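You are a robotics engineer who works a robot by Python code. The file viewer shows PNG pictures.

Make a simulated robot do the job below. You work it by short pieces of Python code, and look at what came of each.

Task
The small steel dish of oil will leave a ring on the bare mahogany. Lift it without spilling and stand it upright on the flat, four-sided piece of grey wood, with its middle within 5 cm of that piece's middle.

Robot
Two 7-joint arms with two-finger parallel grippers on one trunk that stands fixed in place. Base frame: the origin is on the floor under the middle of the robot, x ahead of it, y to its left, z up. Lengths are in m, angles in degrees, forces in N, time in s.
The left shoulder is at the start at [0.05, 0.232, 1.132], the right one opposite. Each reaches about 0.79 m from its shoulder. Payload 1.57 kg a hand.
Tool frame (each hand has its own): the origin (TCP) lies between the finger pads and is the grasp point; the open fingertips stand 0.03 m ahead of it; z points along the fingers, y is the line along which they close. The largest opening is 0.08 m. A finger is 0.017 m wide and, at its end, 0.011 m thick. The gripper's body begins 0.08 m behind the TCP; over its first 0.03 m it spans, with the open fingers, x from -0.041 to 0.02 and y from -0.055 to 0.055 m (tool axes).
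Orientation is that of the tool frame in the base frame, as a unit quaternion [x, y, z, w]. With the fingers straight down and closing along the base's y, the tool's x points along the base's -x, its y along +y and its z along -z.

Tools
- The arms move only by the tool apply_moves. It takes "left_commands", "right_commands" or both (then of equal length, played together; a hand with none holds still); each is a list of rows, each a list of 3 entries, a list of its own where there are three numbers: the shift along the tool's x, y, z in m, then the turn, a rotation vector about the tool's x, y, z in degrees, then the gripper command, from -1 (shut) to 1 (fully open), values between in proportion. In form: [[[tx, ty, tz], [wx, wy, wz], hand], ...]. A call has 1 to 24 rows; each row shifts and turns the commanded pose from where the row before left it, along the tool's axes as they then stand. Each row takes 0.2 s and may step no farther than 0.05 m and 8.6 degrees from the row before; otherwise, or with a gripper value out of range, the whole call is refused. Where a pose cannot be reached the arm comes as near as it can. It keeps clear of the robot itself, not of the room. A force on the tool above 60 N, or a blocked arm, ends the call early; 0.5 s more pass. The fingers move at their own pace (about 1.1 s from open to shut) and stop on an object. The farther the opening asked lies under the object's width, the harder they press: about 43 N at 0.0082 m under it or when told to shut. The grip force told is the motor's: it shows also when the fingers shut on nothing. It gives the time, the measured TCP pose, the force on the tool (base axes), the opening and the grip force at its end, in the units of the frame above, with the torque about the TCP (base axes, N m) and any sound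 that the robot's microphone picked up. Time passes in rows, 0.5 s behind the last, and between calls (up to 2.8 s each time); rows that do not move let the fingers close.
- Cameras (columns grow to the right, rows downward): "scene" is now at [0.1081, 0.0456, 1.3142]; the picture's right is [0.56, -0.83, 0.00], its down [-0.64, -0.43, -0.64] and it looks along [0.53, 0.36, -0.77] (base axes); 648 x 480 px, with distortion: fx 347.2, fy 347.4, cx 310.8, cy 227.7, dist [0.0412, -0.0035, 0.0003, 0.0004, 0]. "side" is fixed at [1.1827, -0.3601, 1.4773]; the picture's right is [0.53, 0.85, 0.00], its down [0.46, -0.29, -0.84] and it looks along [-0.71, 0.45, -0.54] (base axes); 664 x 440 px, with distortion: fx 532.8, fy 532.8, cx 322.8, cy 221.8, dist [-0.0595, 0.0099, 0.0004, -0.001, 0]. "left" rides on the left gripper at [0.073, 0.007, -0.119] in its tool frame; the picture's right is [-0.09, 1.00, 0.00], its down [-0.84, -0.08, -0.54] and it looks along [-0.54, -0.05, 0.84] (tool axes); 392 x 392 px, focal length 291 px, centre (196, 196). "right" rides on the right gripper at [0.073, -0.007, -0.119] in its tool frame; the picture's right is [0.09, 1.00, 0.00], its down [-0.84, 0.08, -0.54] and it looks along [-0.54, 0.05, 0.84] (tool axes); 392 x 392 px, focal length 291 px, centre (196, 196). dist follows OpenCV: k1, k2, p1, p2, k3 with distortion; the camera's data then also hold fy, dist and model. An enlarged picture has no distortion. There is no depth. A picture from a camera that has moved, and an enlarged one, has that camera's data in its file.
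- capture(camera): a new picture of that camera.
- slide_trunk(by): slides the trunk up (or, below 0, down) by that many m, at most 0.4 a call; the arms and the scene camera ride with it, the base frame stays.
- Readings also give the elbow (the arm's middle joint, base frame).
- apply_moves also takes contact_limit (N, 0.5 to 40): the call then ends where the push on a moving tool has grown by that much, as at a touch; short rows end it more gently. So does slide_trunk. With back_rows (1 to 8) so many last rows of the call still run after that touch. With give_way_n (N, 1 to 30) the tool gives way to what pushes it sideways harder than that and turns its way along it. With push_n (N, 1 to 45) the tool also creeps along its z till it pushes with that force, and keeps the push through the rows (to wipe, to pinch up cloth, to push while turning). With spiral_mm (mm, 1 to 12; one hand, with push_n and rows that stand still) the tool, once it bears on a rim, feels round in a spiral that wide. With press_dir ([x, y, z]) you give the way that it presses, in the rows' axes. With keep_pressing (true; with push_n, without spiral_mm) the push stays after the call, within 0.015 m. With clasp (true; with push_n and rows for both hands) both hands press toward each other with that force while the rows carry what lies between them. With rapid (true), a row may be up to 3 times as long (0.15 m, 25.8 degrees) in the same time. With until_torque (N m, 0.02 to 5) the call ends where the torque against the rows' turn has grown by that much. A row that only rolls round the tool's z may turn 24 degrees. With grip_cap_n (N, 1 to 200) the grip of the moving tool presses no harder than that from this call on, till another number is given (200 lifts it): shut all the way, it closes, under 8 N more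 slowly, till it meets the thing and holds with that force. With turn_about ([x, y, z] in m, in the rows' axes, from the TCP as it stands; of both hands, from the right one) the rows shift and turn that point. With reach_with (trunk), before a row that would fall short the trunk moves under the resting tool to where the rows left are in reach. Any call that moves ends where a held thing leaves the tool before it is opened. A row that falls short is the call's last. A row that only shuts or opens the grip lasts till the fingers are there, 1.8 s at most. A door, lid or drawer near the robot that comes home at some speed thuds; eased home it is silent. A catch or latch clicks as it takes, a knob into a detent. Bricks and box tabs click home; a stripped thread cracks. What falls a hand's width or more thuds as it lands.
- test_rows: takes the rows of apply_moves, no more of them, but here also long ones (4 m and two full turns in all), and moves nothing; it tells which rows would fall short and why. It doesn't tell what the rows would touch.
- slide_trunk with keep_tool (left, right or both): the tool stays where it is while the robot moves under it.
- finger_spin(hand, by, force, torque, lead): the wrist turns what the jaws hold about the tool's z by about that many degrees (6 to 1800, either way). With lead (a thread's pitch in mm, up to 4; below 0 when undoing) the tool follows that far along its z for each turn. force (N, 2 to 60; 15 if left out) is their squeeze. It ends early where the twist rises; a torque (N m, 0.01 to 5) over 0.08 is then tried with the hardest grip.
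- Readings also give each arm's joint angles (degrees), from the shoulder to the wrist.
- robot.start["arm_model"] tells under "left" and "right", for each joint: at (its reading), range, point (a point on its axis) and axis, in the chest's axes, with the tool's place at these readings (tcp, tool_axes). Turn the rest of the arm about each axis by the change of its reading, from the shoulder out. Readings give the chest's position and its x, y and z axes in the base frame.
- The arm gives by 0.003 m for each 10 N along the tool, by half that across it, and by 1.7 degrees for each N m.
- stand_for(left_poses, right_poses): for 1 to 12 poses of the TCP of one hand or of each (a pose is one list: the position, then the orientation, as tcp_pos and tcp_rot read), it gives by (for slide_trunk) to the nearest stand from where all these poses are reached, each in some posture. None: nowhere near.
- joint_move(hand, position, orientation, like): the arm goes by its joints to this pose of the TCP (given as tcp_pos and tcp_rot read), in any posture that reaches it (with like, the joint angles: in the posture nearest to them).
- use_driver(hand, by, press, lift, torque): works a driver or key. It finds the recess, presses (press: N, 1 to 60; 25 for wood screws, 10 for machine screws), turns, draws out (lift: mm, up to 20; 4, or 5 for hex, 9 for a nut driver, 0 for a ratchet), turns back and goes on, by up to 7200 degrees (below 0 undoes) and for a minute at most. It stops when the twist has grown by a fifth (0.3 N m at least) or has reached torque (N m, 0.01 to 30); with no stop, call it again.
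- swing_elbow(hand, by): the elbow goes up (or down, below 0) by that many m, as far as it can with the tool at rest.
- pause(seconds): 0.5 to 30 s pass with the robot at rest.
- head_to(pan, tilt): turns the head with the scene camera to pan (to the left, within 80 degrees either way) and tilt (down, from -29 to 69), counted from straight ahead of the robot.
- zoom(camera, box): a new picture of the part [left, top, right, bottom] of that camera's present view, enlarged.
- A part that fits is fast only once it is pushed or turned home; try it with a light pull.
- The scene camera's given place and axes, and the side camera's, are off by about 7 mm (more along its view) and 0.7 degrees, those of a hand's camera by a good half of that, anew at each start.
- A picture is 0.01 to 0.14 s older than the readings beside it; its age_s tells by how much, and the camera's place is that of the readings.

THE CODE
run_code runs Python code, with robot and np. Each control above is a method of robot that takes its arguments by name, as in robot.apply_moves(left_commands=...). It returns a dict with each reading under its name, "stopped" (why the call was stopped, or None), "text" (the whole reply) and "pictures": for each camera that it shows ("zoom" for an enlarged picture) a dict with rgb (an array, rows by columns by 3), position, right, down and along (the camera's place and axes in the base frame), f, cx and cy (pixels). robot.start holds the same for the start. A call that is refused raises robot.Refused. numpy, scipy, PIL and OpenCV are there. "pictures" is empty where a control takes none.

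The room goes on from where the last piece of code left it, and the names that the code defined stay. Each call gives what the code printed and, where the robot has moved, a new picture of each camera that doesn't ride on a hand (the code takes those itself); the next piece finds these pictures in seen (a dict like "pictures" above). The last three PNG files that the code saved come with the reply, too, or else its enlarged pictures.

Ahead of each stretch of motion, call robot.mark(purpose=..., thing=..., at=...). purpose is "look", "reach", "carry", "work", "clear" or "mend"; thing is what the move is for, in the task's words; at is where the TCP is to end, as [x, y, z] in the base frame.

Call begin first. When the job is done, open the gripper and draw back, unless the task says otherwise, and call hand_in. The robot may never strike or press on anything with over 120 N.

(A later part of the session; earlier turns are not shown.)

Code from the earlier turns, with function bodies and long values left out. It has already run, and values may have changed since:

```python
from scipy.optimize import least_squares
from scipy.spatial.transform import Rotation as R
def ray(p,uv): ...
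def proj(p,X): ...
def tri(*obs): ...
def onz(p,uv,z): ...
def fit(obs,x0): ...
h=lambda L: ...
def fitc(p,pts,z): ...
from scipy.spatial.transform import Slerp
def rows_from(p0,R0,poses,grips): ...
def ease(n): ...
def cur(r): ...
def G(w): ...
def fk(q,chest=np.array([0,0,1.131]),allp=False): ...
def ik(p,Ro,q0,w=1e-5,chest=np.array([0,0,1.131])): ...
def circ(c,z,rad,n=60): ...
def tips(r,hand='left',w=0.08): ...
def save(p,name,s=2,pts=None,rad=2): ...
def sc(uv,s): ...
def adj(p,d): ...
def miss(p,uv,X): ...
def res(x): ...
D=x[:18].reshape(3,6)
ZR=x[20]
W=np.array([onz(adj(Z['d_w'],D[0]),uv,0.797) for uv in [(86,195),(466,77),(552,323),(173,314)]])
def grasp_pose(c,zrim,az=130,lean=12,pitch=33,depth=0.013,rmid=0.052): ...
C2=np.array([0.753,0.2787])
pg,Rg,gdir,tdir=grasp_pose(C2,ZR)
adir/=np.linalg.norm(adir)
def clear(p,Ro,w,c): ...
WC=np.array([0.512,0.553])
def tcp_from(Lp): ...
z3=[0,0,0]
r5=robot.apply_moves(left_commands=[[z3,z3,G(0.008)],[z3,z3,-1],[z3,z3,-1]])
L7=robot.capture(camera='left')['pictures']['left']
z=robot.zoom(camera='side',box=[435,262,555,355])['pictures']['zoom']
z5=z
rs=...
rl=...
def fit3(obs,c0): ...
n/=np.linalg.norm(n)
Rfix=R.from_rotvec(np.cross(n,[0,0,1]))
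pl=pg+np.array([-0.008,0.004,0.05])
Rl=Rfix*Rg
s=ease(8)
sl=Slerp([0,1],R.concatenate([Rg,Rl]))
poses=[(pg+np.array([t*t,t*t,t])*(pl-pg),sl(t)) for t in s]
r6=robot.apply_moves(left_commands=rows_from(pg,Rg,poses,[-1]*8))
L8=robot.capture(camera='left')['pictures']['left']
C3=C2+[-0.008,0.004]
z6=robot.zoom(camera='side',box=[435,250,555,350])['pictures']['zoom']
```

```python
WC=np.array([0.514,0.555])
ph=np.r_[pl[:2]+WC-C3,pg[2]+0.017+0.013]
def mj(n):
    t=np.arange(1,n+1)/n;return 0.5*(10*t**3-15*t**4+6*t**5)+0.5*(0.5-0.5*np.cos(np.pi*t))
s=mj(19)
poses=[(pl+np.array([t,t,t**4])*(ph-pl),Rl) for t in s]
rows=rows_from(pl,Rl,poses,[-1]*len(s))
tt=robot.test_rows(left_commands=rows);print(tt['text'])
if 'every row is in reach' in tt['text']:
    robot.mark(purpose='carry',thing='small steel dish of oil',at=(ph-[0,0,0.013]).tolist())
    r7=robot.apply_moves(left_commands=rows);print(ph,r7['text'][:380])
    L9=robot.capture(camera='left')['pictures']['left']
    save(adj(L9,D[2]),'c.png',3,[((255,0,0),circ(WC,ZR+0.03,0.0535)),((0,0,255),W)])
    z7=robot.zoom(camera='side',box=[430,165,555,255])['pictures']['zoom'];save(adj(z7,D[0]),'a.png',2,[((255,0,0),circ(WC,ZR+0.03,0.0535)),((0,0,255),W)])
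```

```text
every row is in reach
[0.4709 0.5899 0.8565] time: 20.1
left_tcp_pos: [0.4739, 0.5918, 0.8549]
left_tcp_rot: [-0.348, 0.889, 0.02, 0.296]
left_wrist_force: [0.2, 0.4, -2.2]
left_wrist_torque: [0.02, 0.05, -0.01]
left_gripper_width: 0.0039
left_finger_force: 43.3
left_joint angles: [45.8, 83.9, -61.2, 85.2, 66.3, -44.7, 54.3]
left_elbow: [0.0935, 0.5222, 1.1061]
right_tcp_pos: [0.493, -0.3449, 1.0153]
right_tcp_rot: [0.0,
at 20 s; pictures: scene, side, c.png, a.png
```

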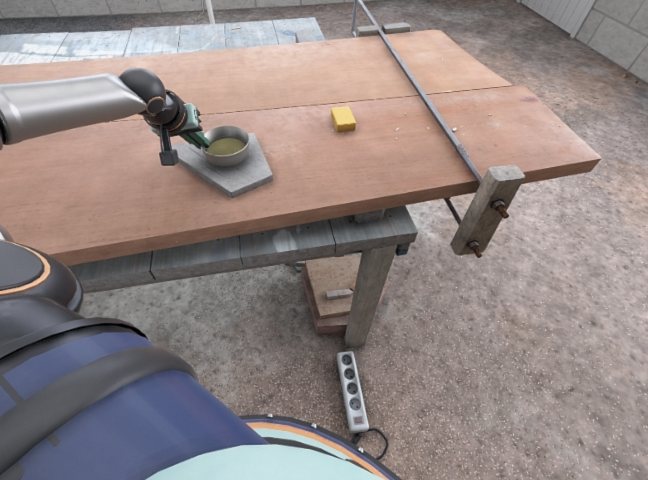

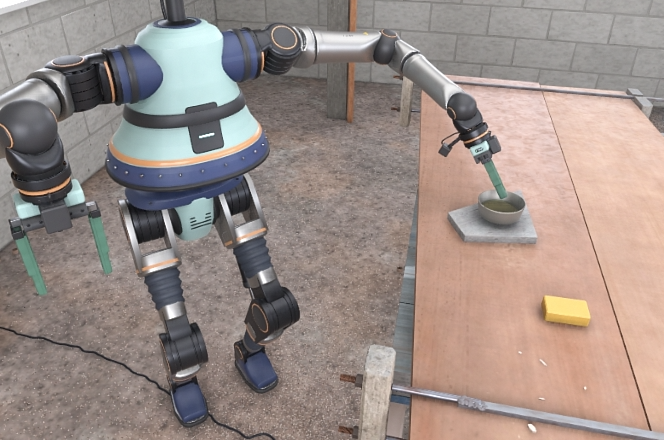

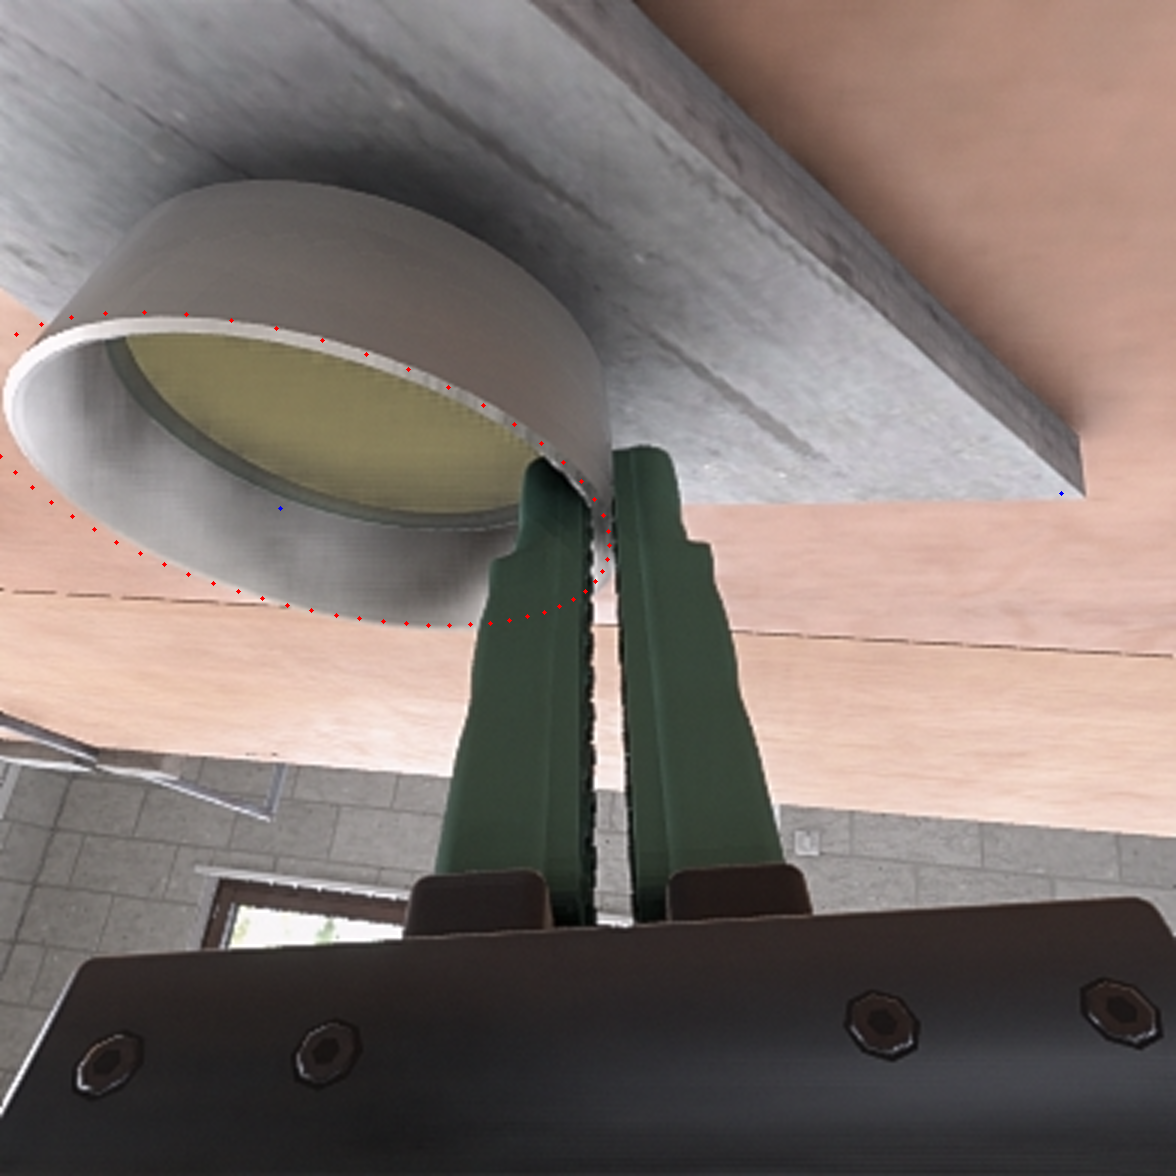

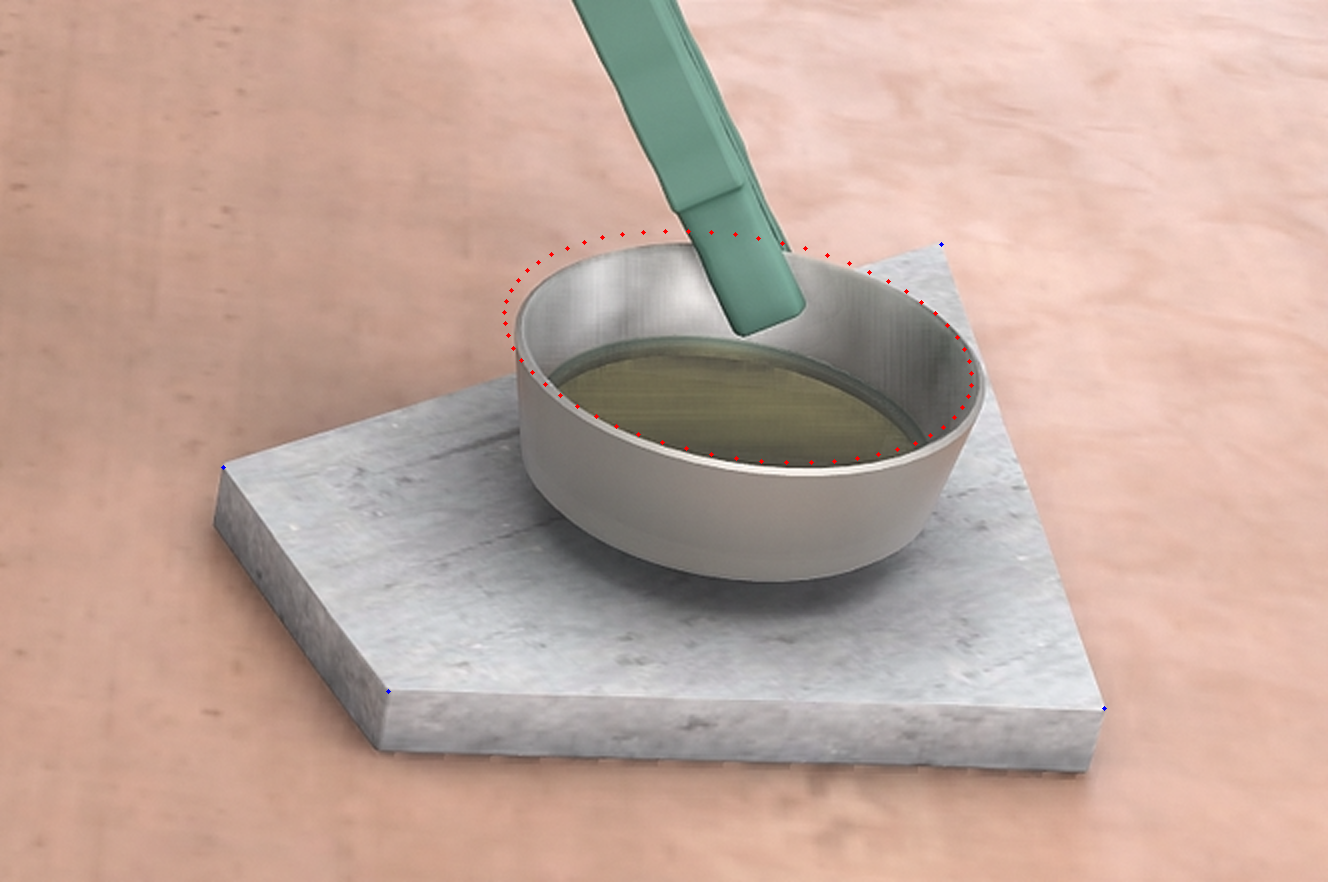

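```python
dz=np.cumsum([0.002,0.003,0.002,0.0015]+[0.001]*9)
poses=[(ph-[0,0,d],Rl) for d in dz]
r8=robot.apply_moves(left_commands=rows_from(ph,Rl,poses,[-1]*len(dz)),contact_limit=3.0);print(r8['stopped'],r8['text'][:520])
L10=robot.capture(camera='left')['pictures']['left'];save(L10,'c.png',3)
z8=robot.zoom(camera='side',box=[430,165,555,255])['pictures']['zoom'];save(z8,'a.png',2)
```

```text
stopped in row 10 (left hand): the force on the tool changed by as much as was asked; the commanded pose now lies on the row's line, as far along as the tool got time: 22.7
left_tcp_pos: [0.4724, 0.5917, 0.8436]
left_tcp_rot: [-0.348, 0.89, 0.019, 0.295]
left_wrist_force: [-0.2, 0.4, 0.3]
left_wrist_torque: [-0.03, 0.1, -0.03]
left_gripper_width: 0.0039
left_finger_force: 42.8
left_joint angles: [44.8, 83.1, -61.6, 83.9, 66.4, -43.1, 53.9]
left_elbow: [0.095, 0.5243, 1.1001]
right_tcp_pos: [0.4929, -0.3451, 1.0153]
right_tcp_rot: [0.001, 1.0, -0.001, 0.0]
right_wrist_force: [0.2, 0.2, 0.3]
right_wrist_torque: [-0.03, -0.01, -0.03]
right_gripper_width: 0.0802
right_finger_fo
at 23 s; pictures: scene, side, c.png, a.png
```

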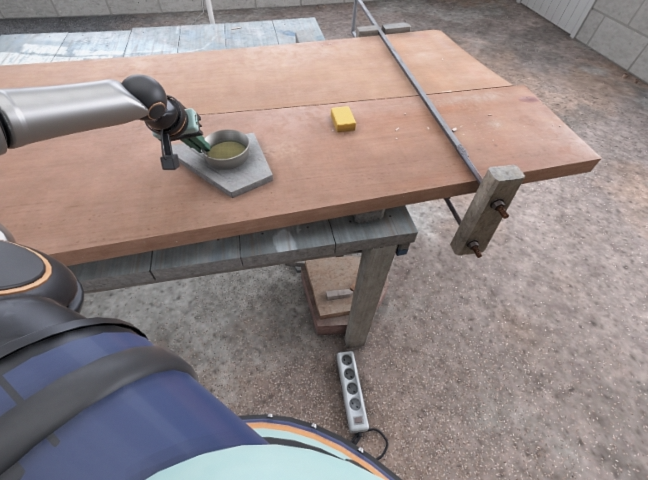

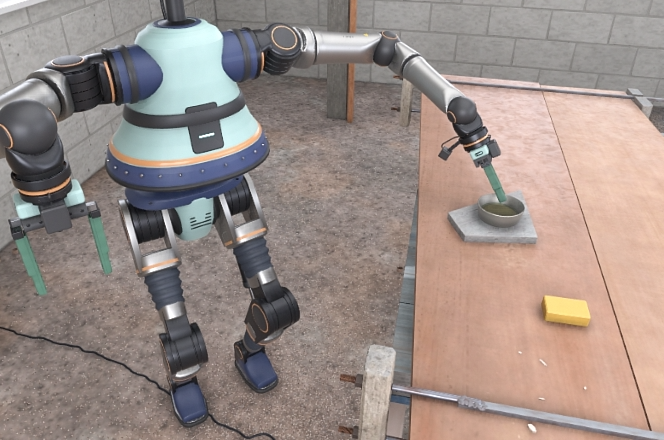

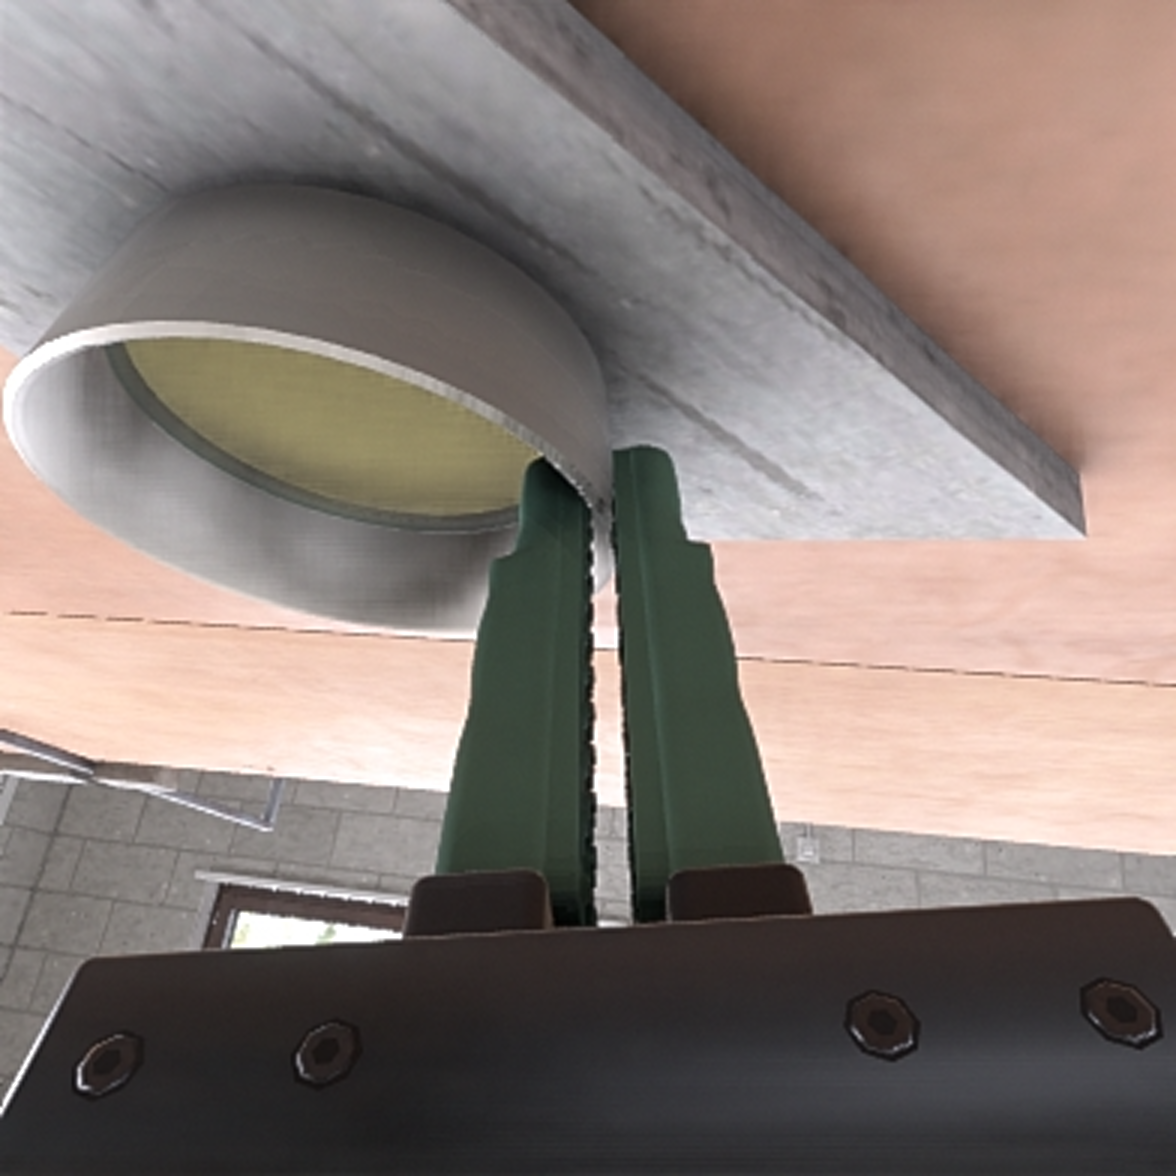

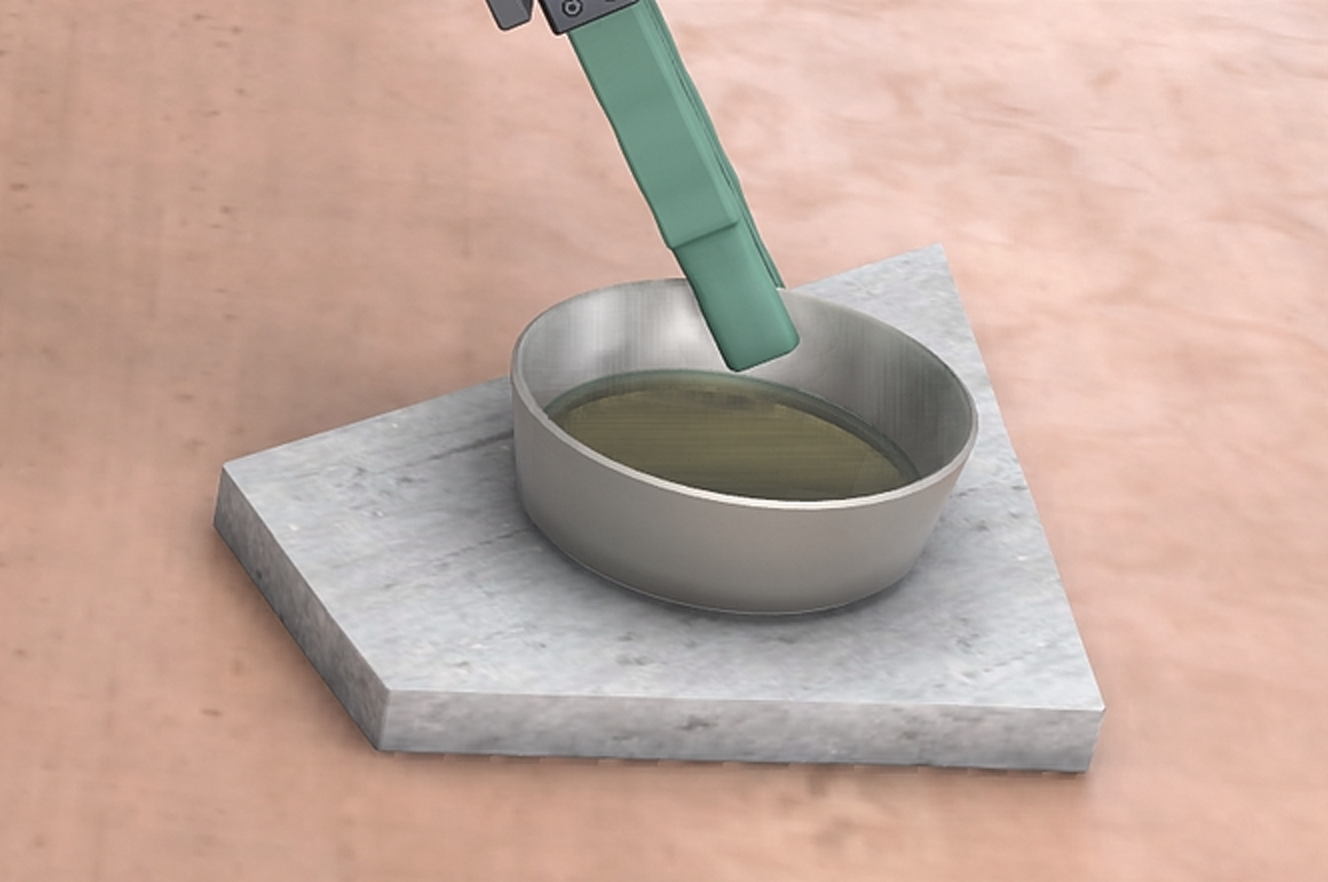

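```python
p0,R0=cur(r8)
pe=p0+np.array([-0.07,-0.01,0.12]);c1=p0+0.075*adir
s=ease(9)
poses=[(p0,R0)]+[((1-t)**2*p0+2*t*(1-t)*c1+t*t*pe,R0) for t in s]
grips=[G(0.026)]*5+[G(0.04),G(0.06),1,1,1]
rows=rows_from(p0,R0,poses,grips);rows[0]=[[0,0,0],[0,0,0],G(0.026)]
tt=robot.test_rows(left_commands=rows);print(tt['text'])
if 'every row is in reach' in tt['text']:
    robot.mark(purpose='clear',thing='small steel dish of oil',at=pe.tolist())
    r9=robot.apply_moves(left_commands=rows);print(r9['stopped'],r9['text'][:380])
    z9=robot.zoom(camera='side',box=[430,165,555,255])['pictures']['zoom'];save(z9,'a.png',2)
    z10=robot.zoom(camera='scene',box=[160,108,290,205])['pictures']['zoom'];save(z10,'b.png',2)
    z11=robot.zoom(camera='side',box=[390,180,664,400])['pictures']['zoom'];save(z11,'c.png',2)
```

```text
every row is in reach
None time: 25.3
left_tcp_pos: [0.4036, 0.5805, 0.9637]
left_tcp_rot: [-0.35, 0.889, 0.02, 0.295]
left_wrist_force: [-0.3, 0.4, -0.8]
left_wrist_torque: [-0.01, 0.0, -0.05]
left_gripper_width: 0.08
left_finger_force: 0.3
left_joint angles: [48.6, 104.8, -56.5, 104.4, 78.3, -51.1, 53.2]
left_elbow: [0.0122, 0.5209, 1.1798]
right_tcp_pos: [0.493, -0.345, 1.0153]
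right_tcp_rot: [0.0, 1.
at 25 s; pictures: scene, side, a.png, b.png, c.png
```

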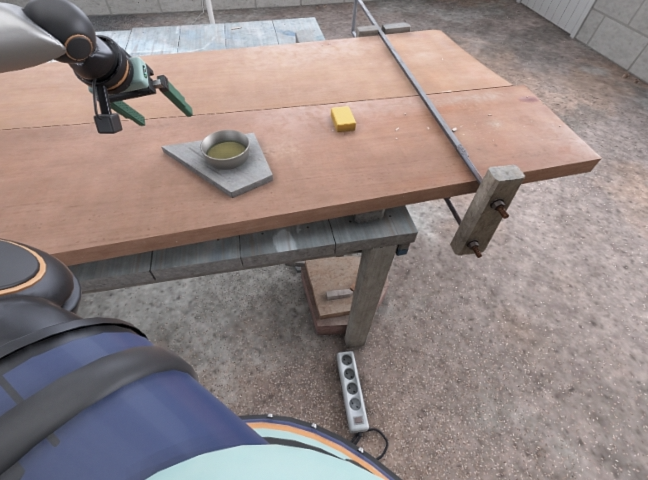

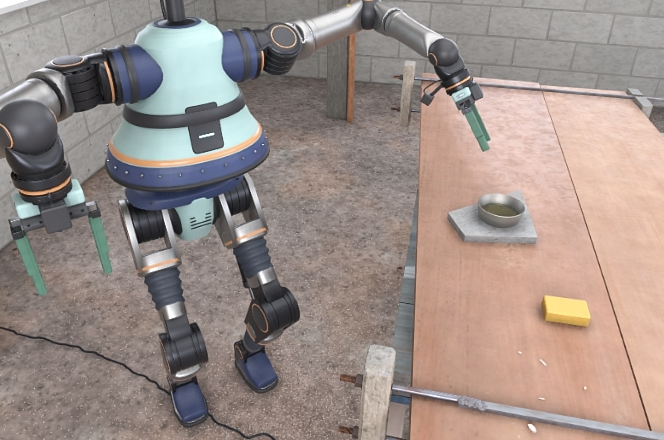

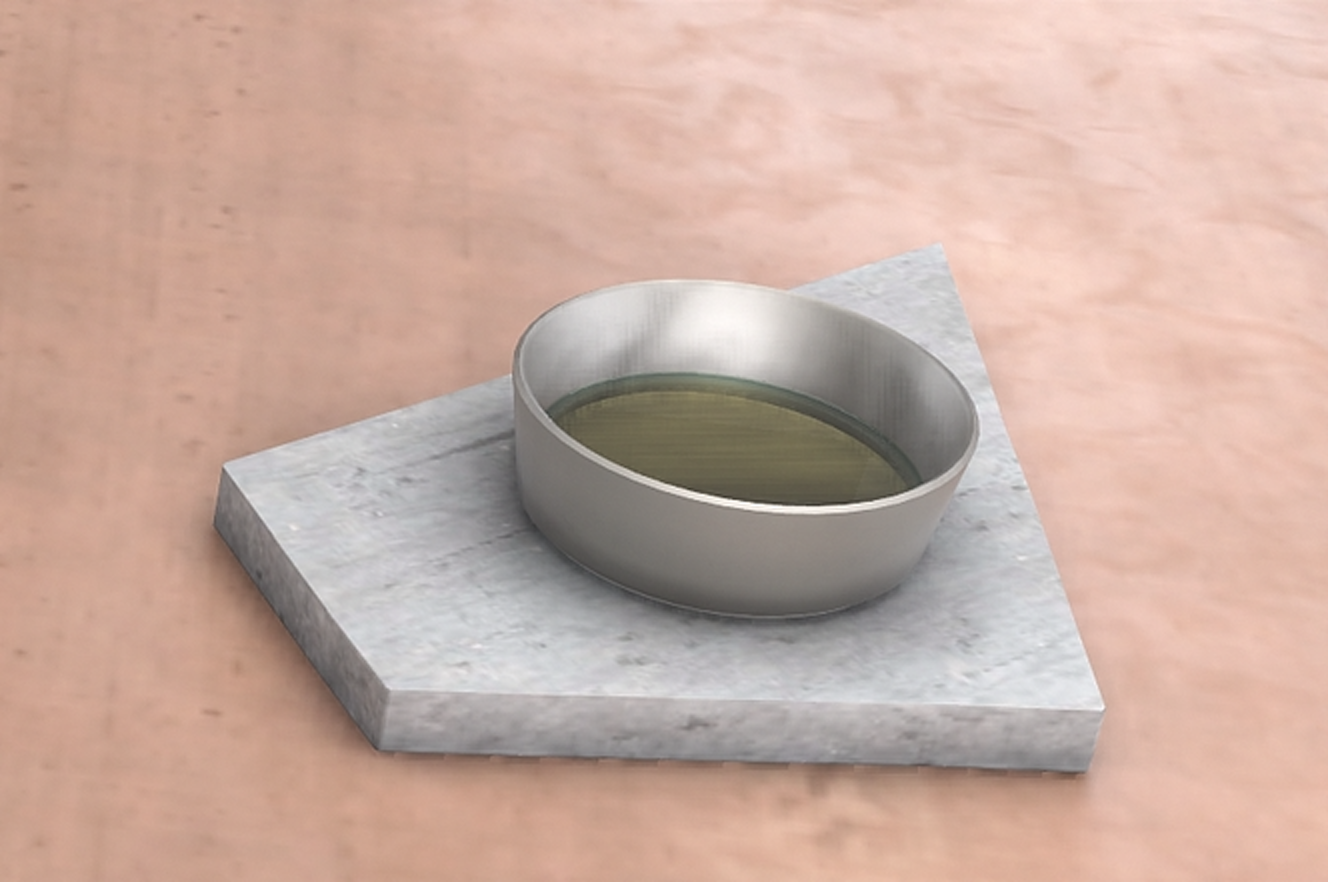

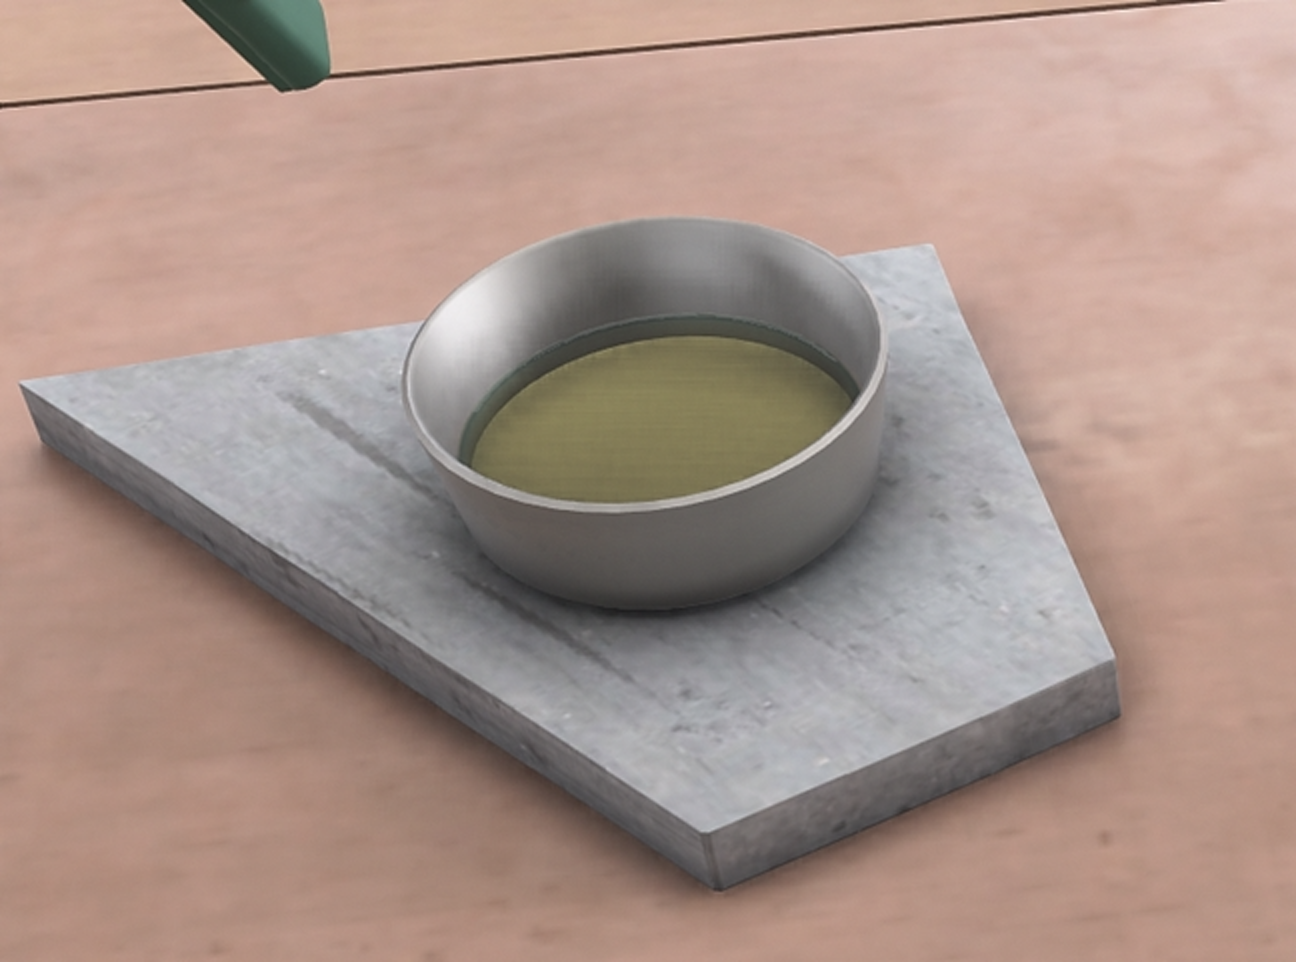

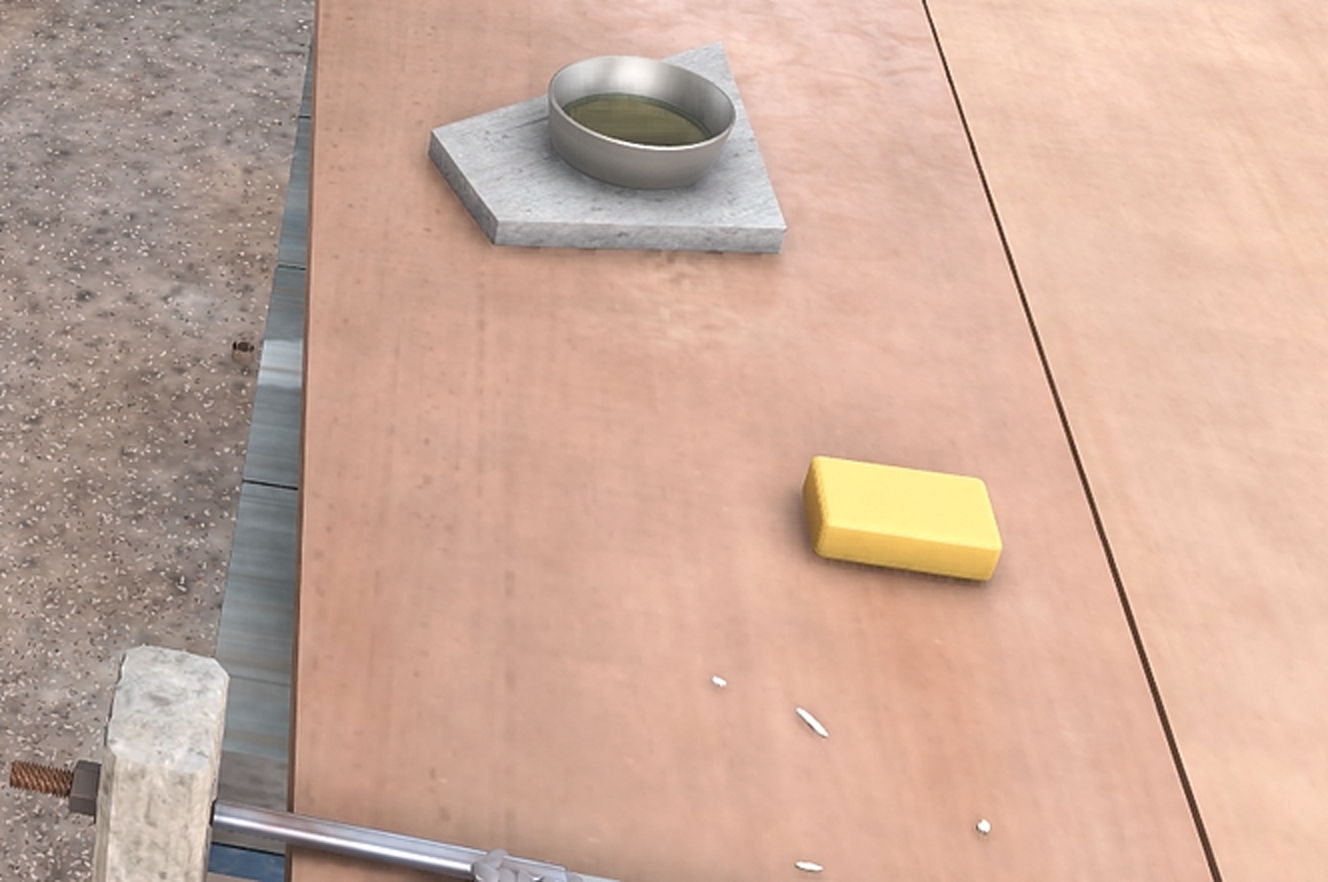

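```python
pa=adj(z10,D[1])
Wf=np.array([onz(pa,sc(uv,2),0.8) for uv in [(708,833),(19,383),(932,244),(1115,657)]])
xx,yy=Wf[:,0],Wf[:,1];cr=xx*np.roll(yy,-1)-np.roll(xx,-1)*yy
cen=np.array([((xx+np.roll(xx,-1))*cr).sum(),((yy+np.roll(yy,-1))*cr).sum()])/3/cr.sum()
c,e=fitc(pa,h([(402,385),(425,322),(490,264),(580,227),(670,216),(770,227),(850,268),(888,340),(870,402),(800,462),(710,500),(620,513),(520,501),(440,460)]),0.832)
print(c,e,cen,np.linalg.norm(c[:2]-cen),np.linalg.norm(c[:2]-Wf[:,:2].mean(0)))
oil=h([(462,440),(490,390),(550,347),(620,321),(700,313),(780,329),(840,365)])
print('oil',least_squares(lambda q:np.hypot(*(np.array([onz(pa,uv,q[0]) for uv in oil])[:,:2]-c[:2]).T)-q[1],[0.81,0.045]).x)
```

```text
[0.5166 0.558  0.0536] 0.00042821128673317665 [0.5078 0.5566] 0.008925171797808407 0.016588651731048395
oil [0.8102 0.0456]
at 25 s; pictures: none, as the robot has not moved
```

Request:
hand_in()

```text
Handed in.
```

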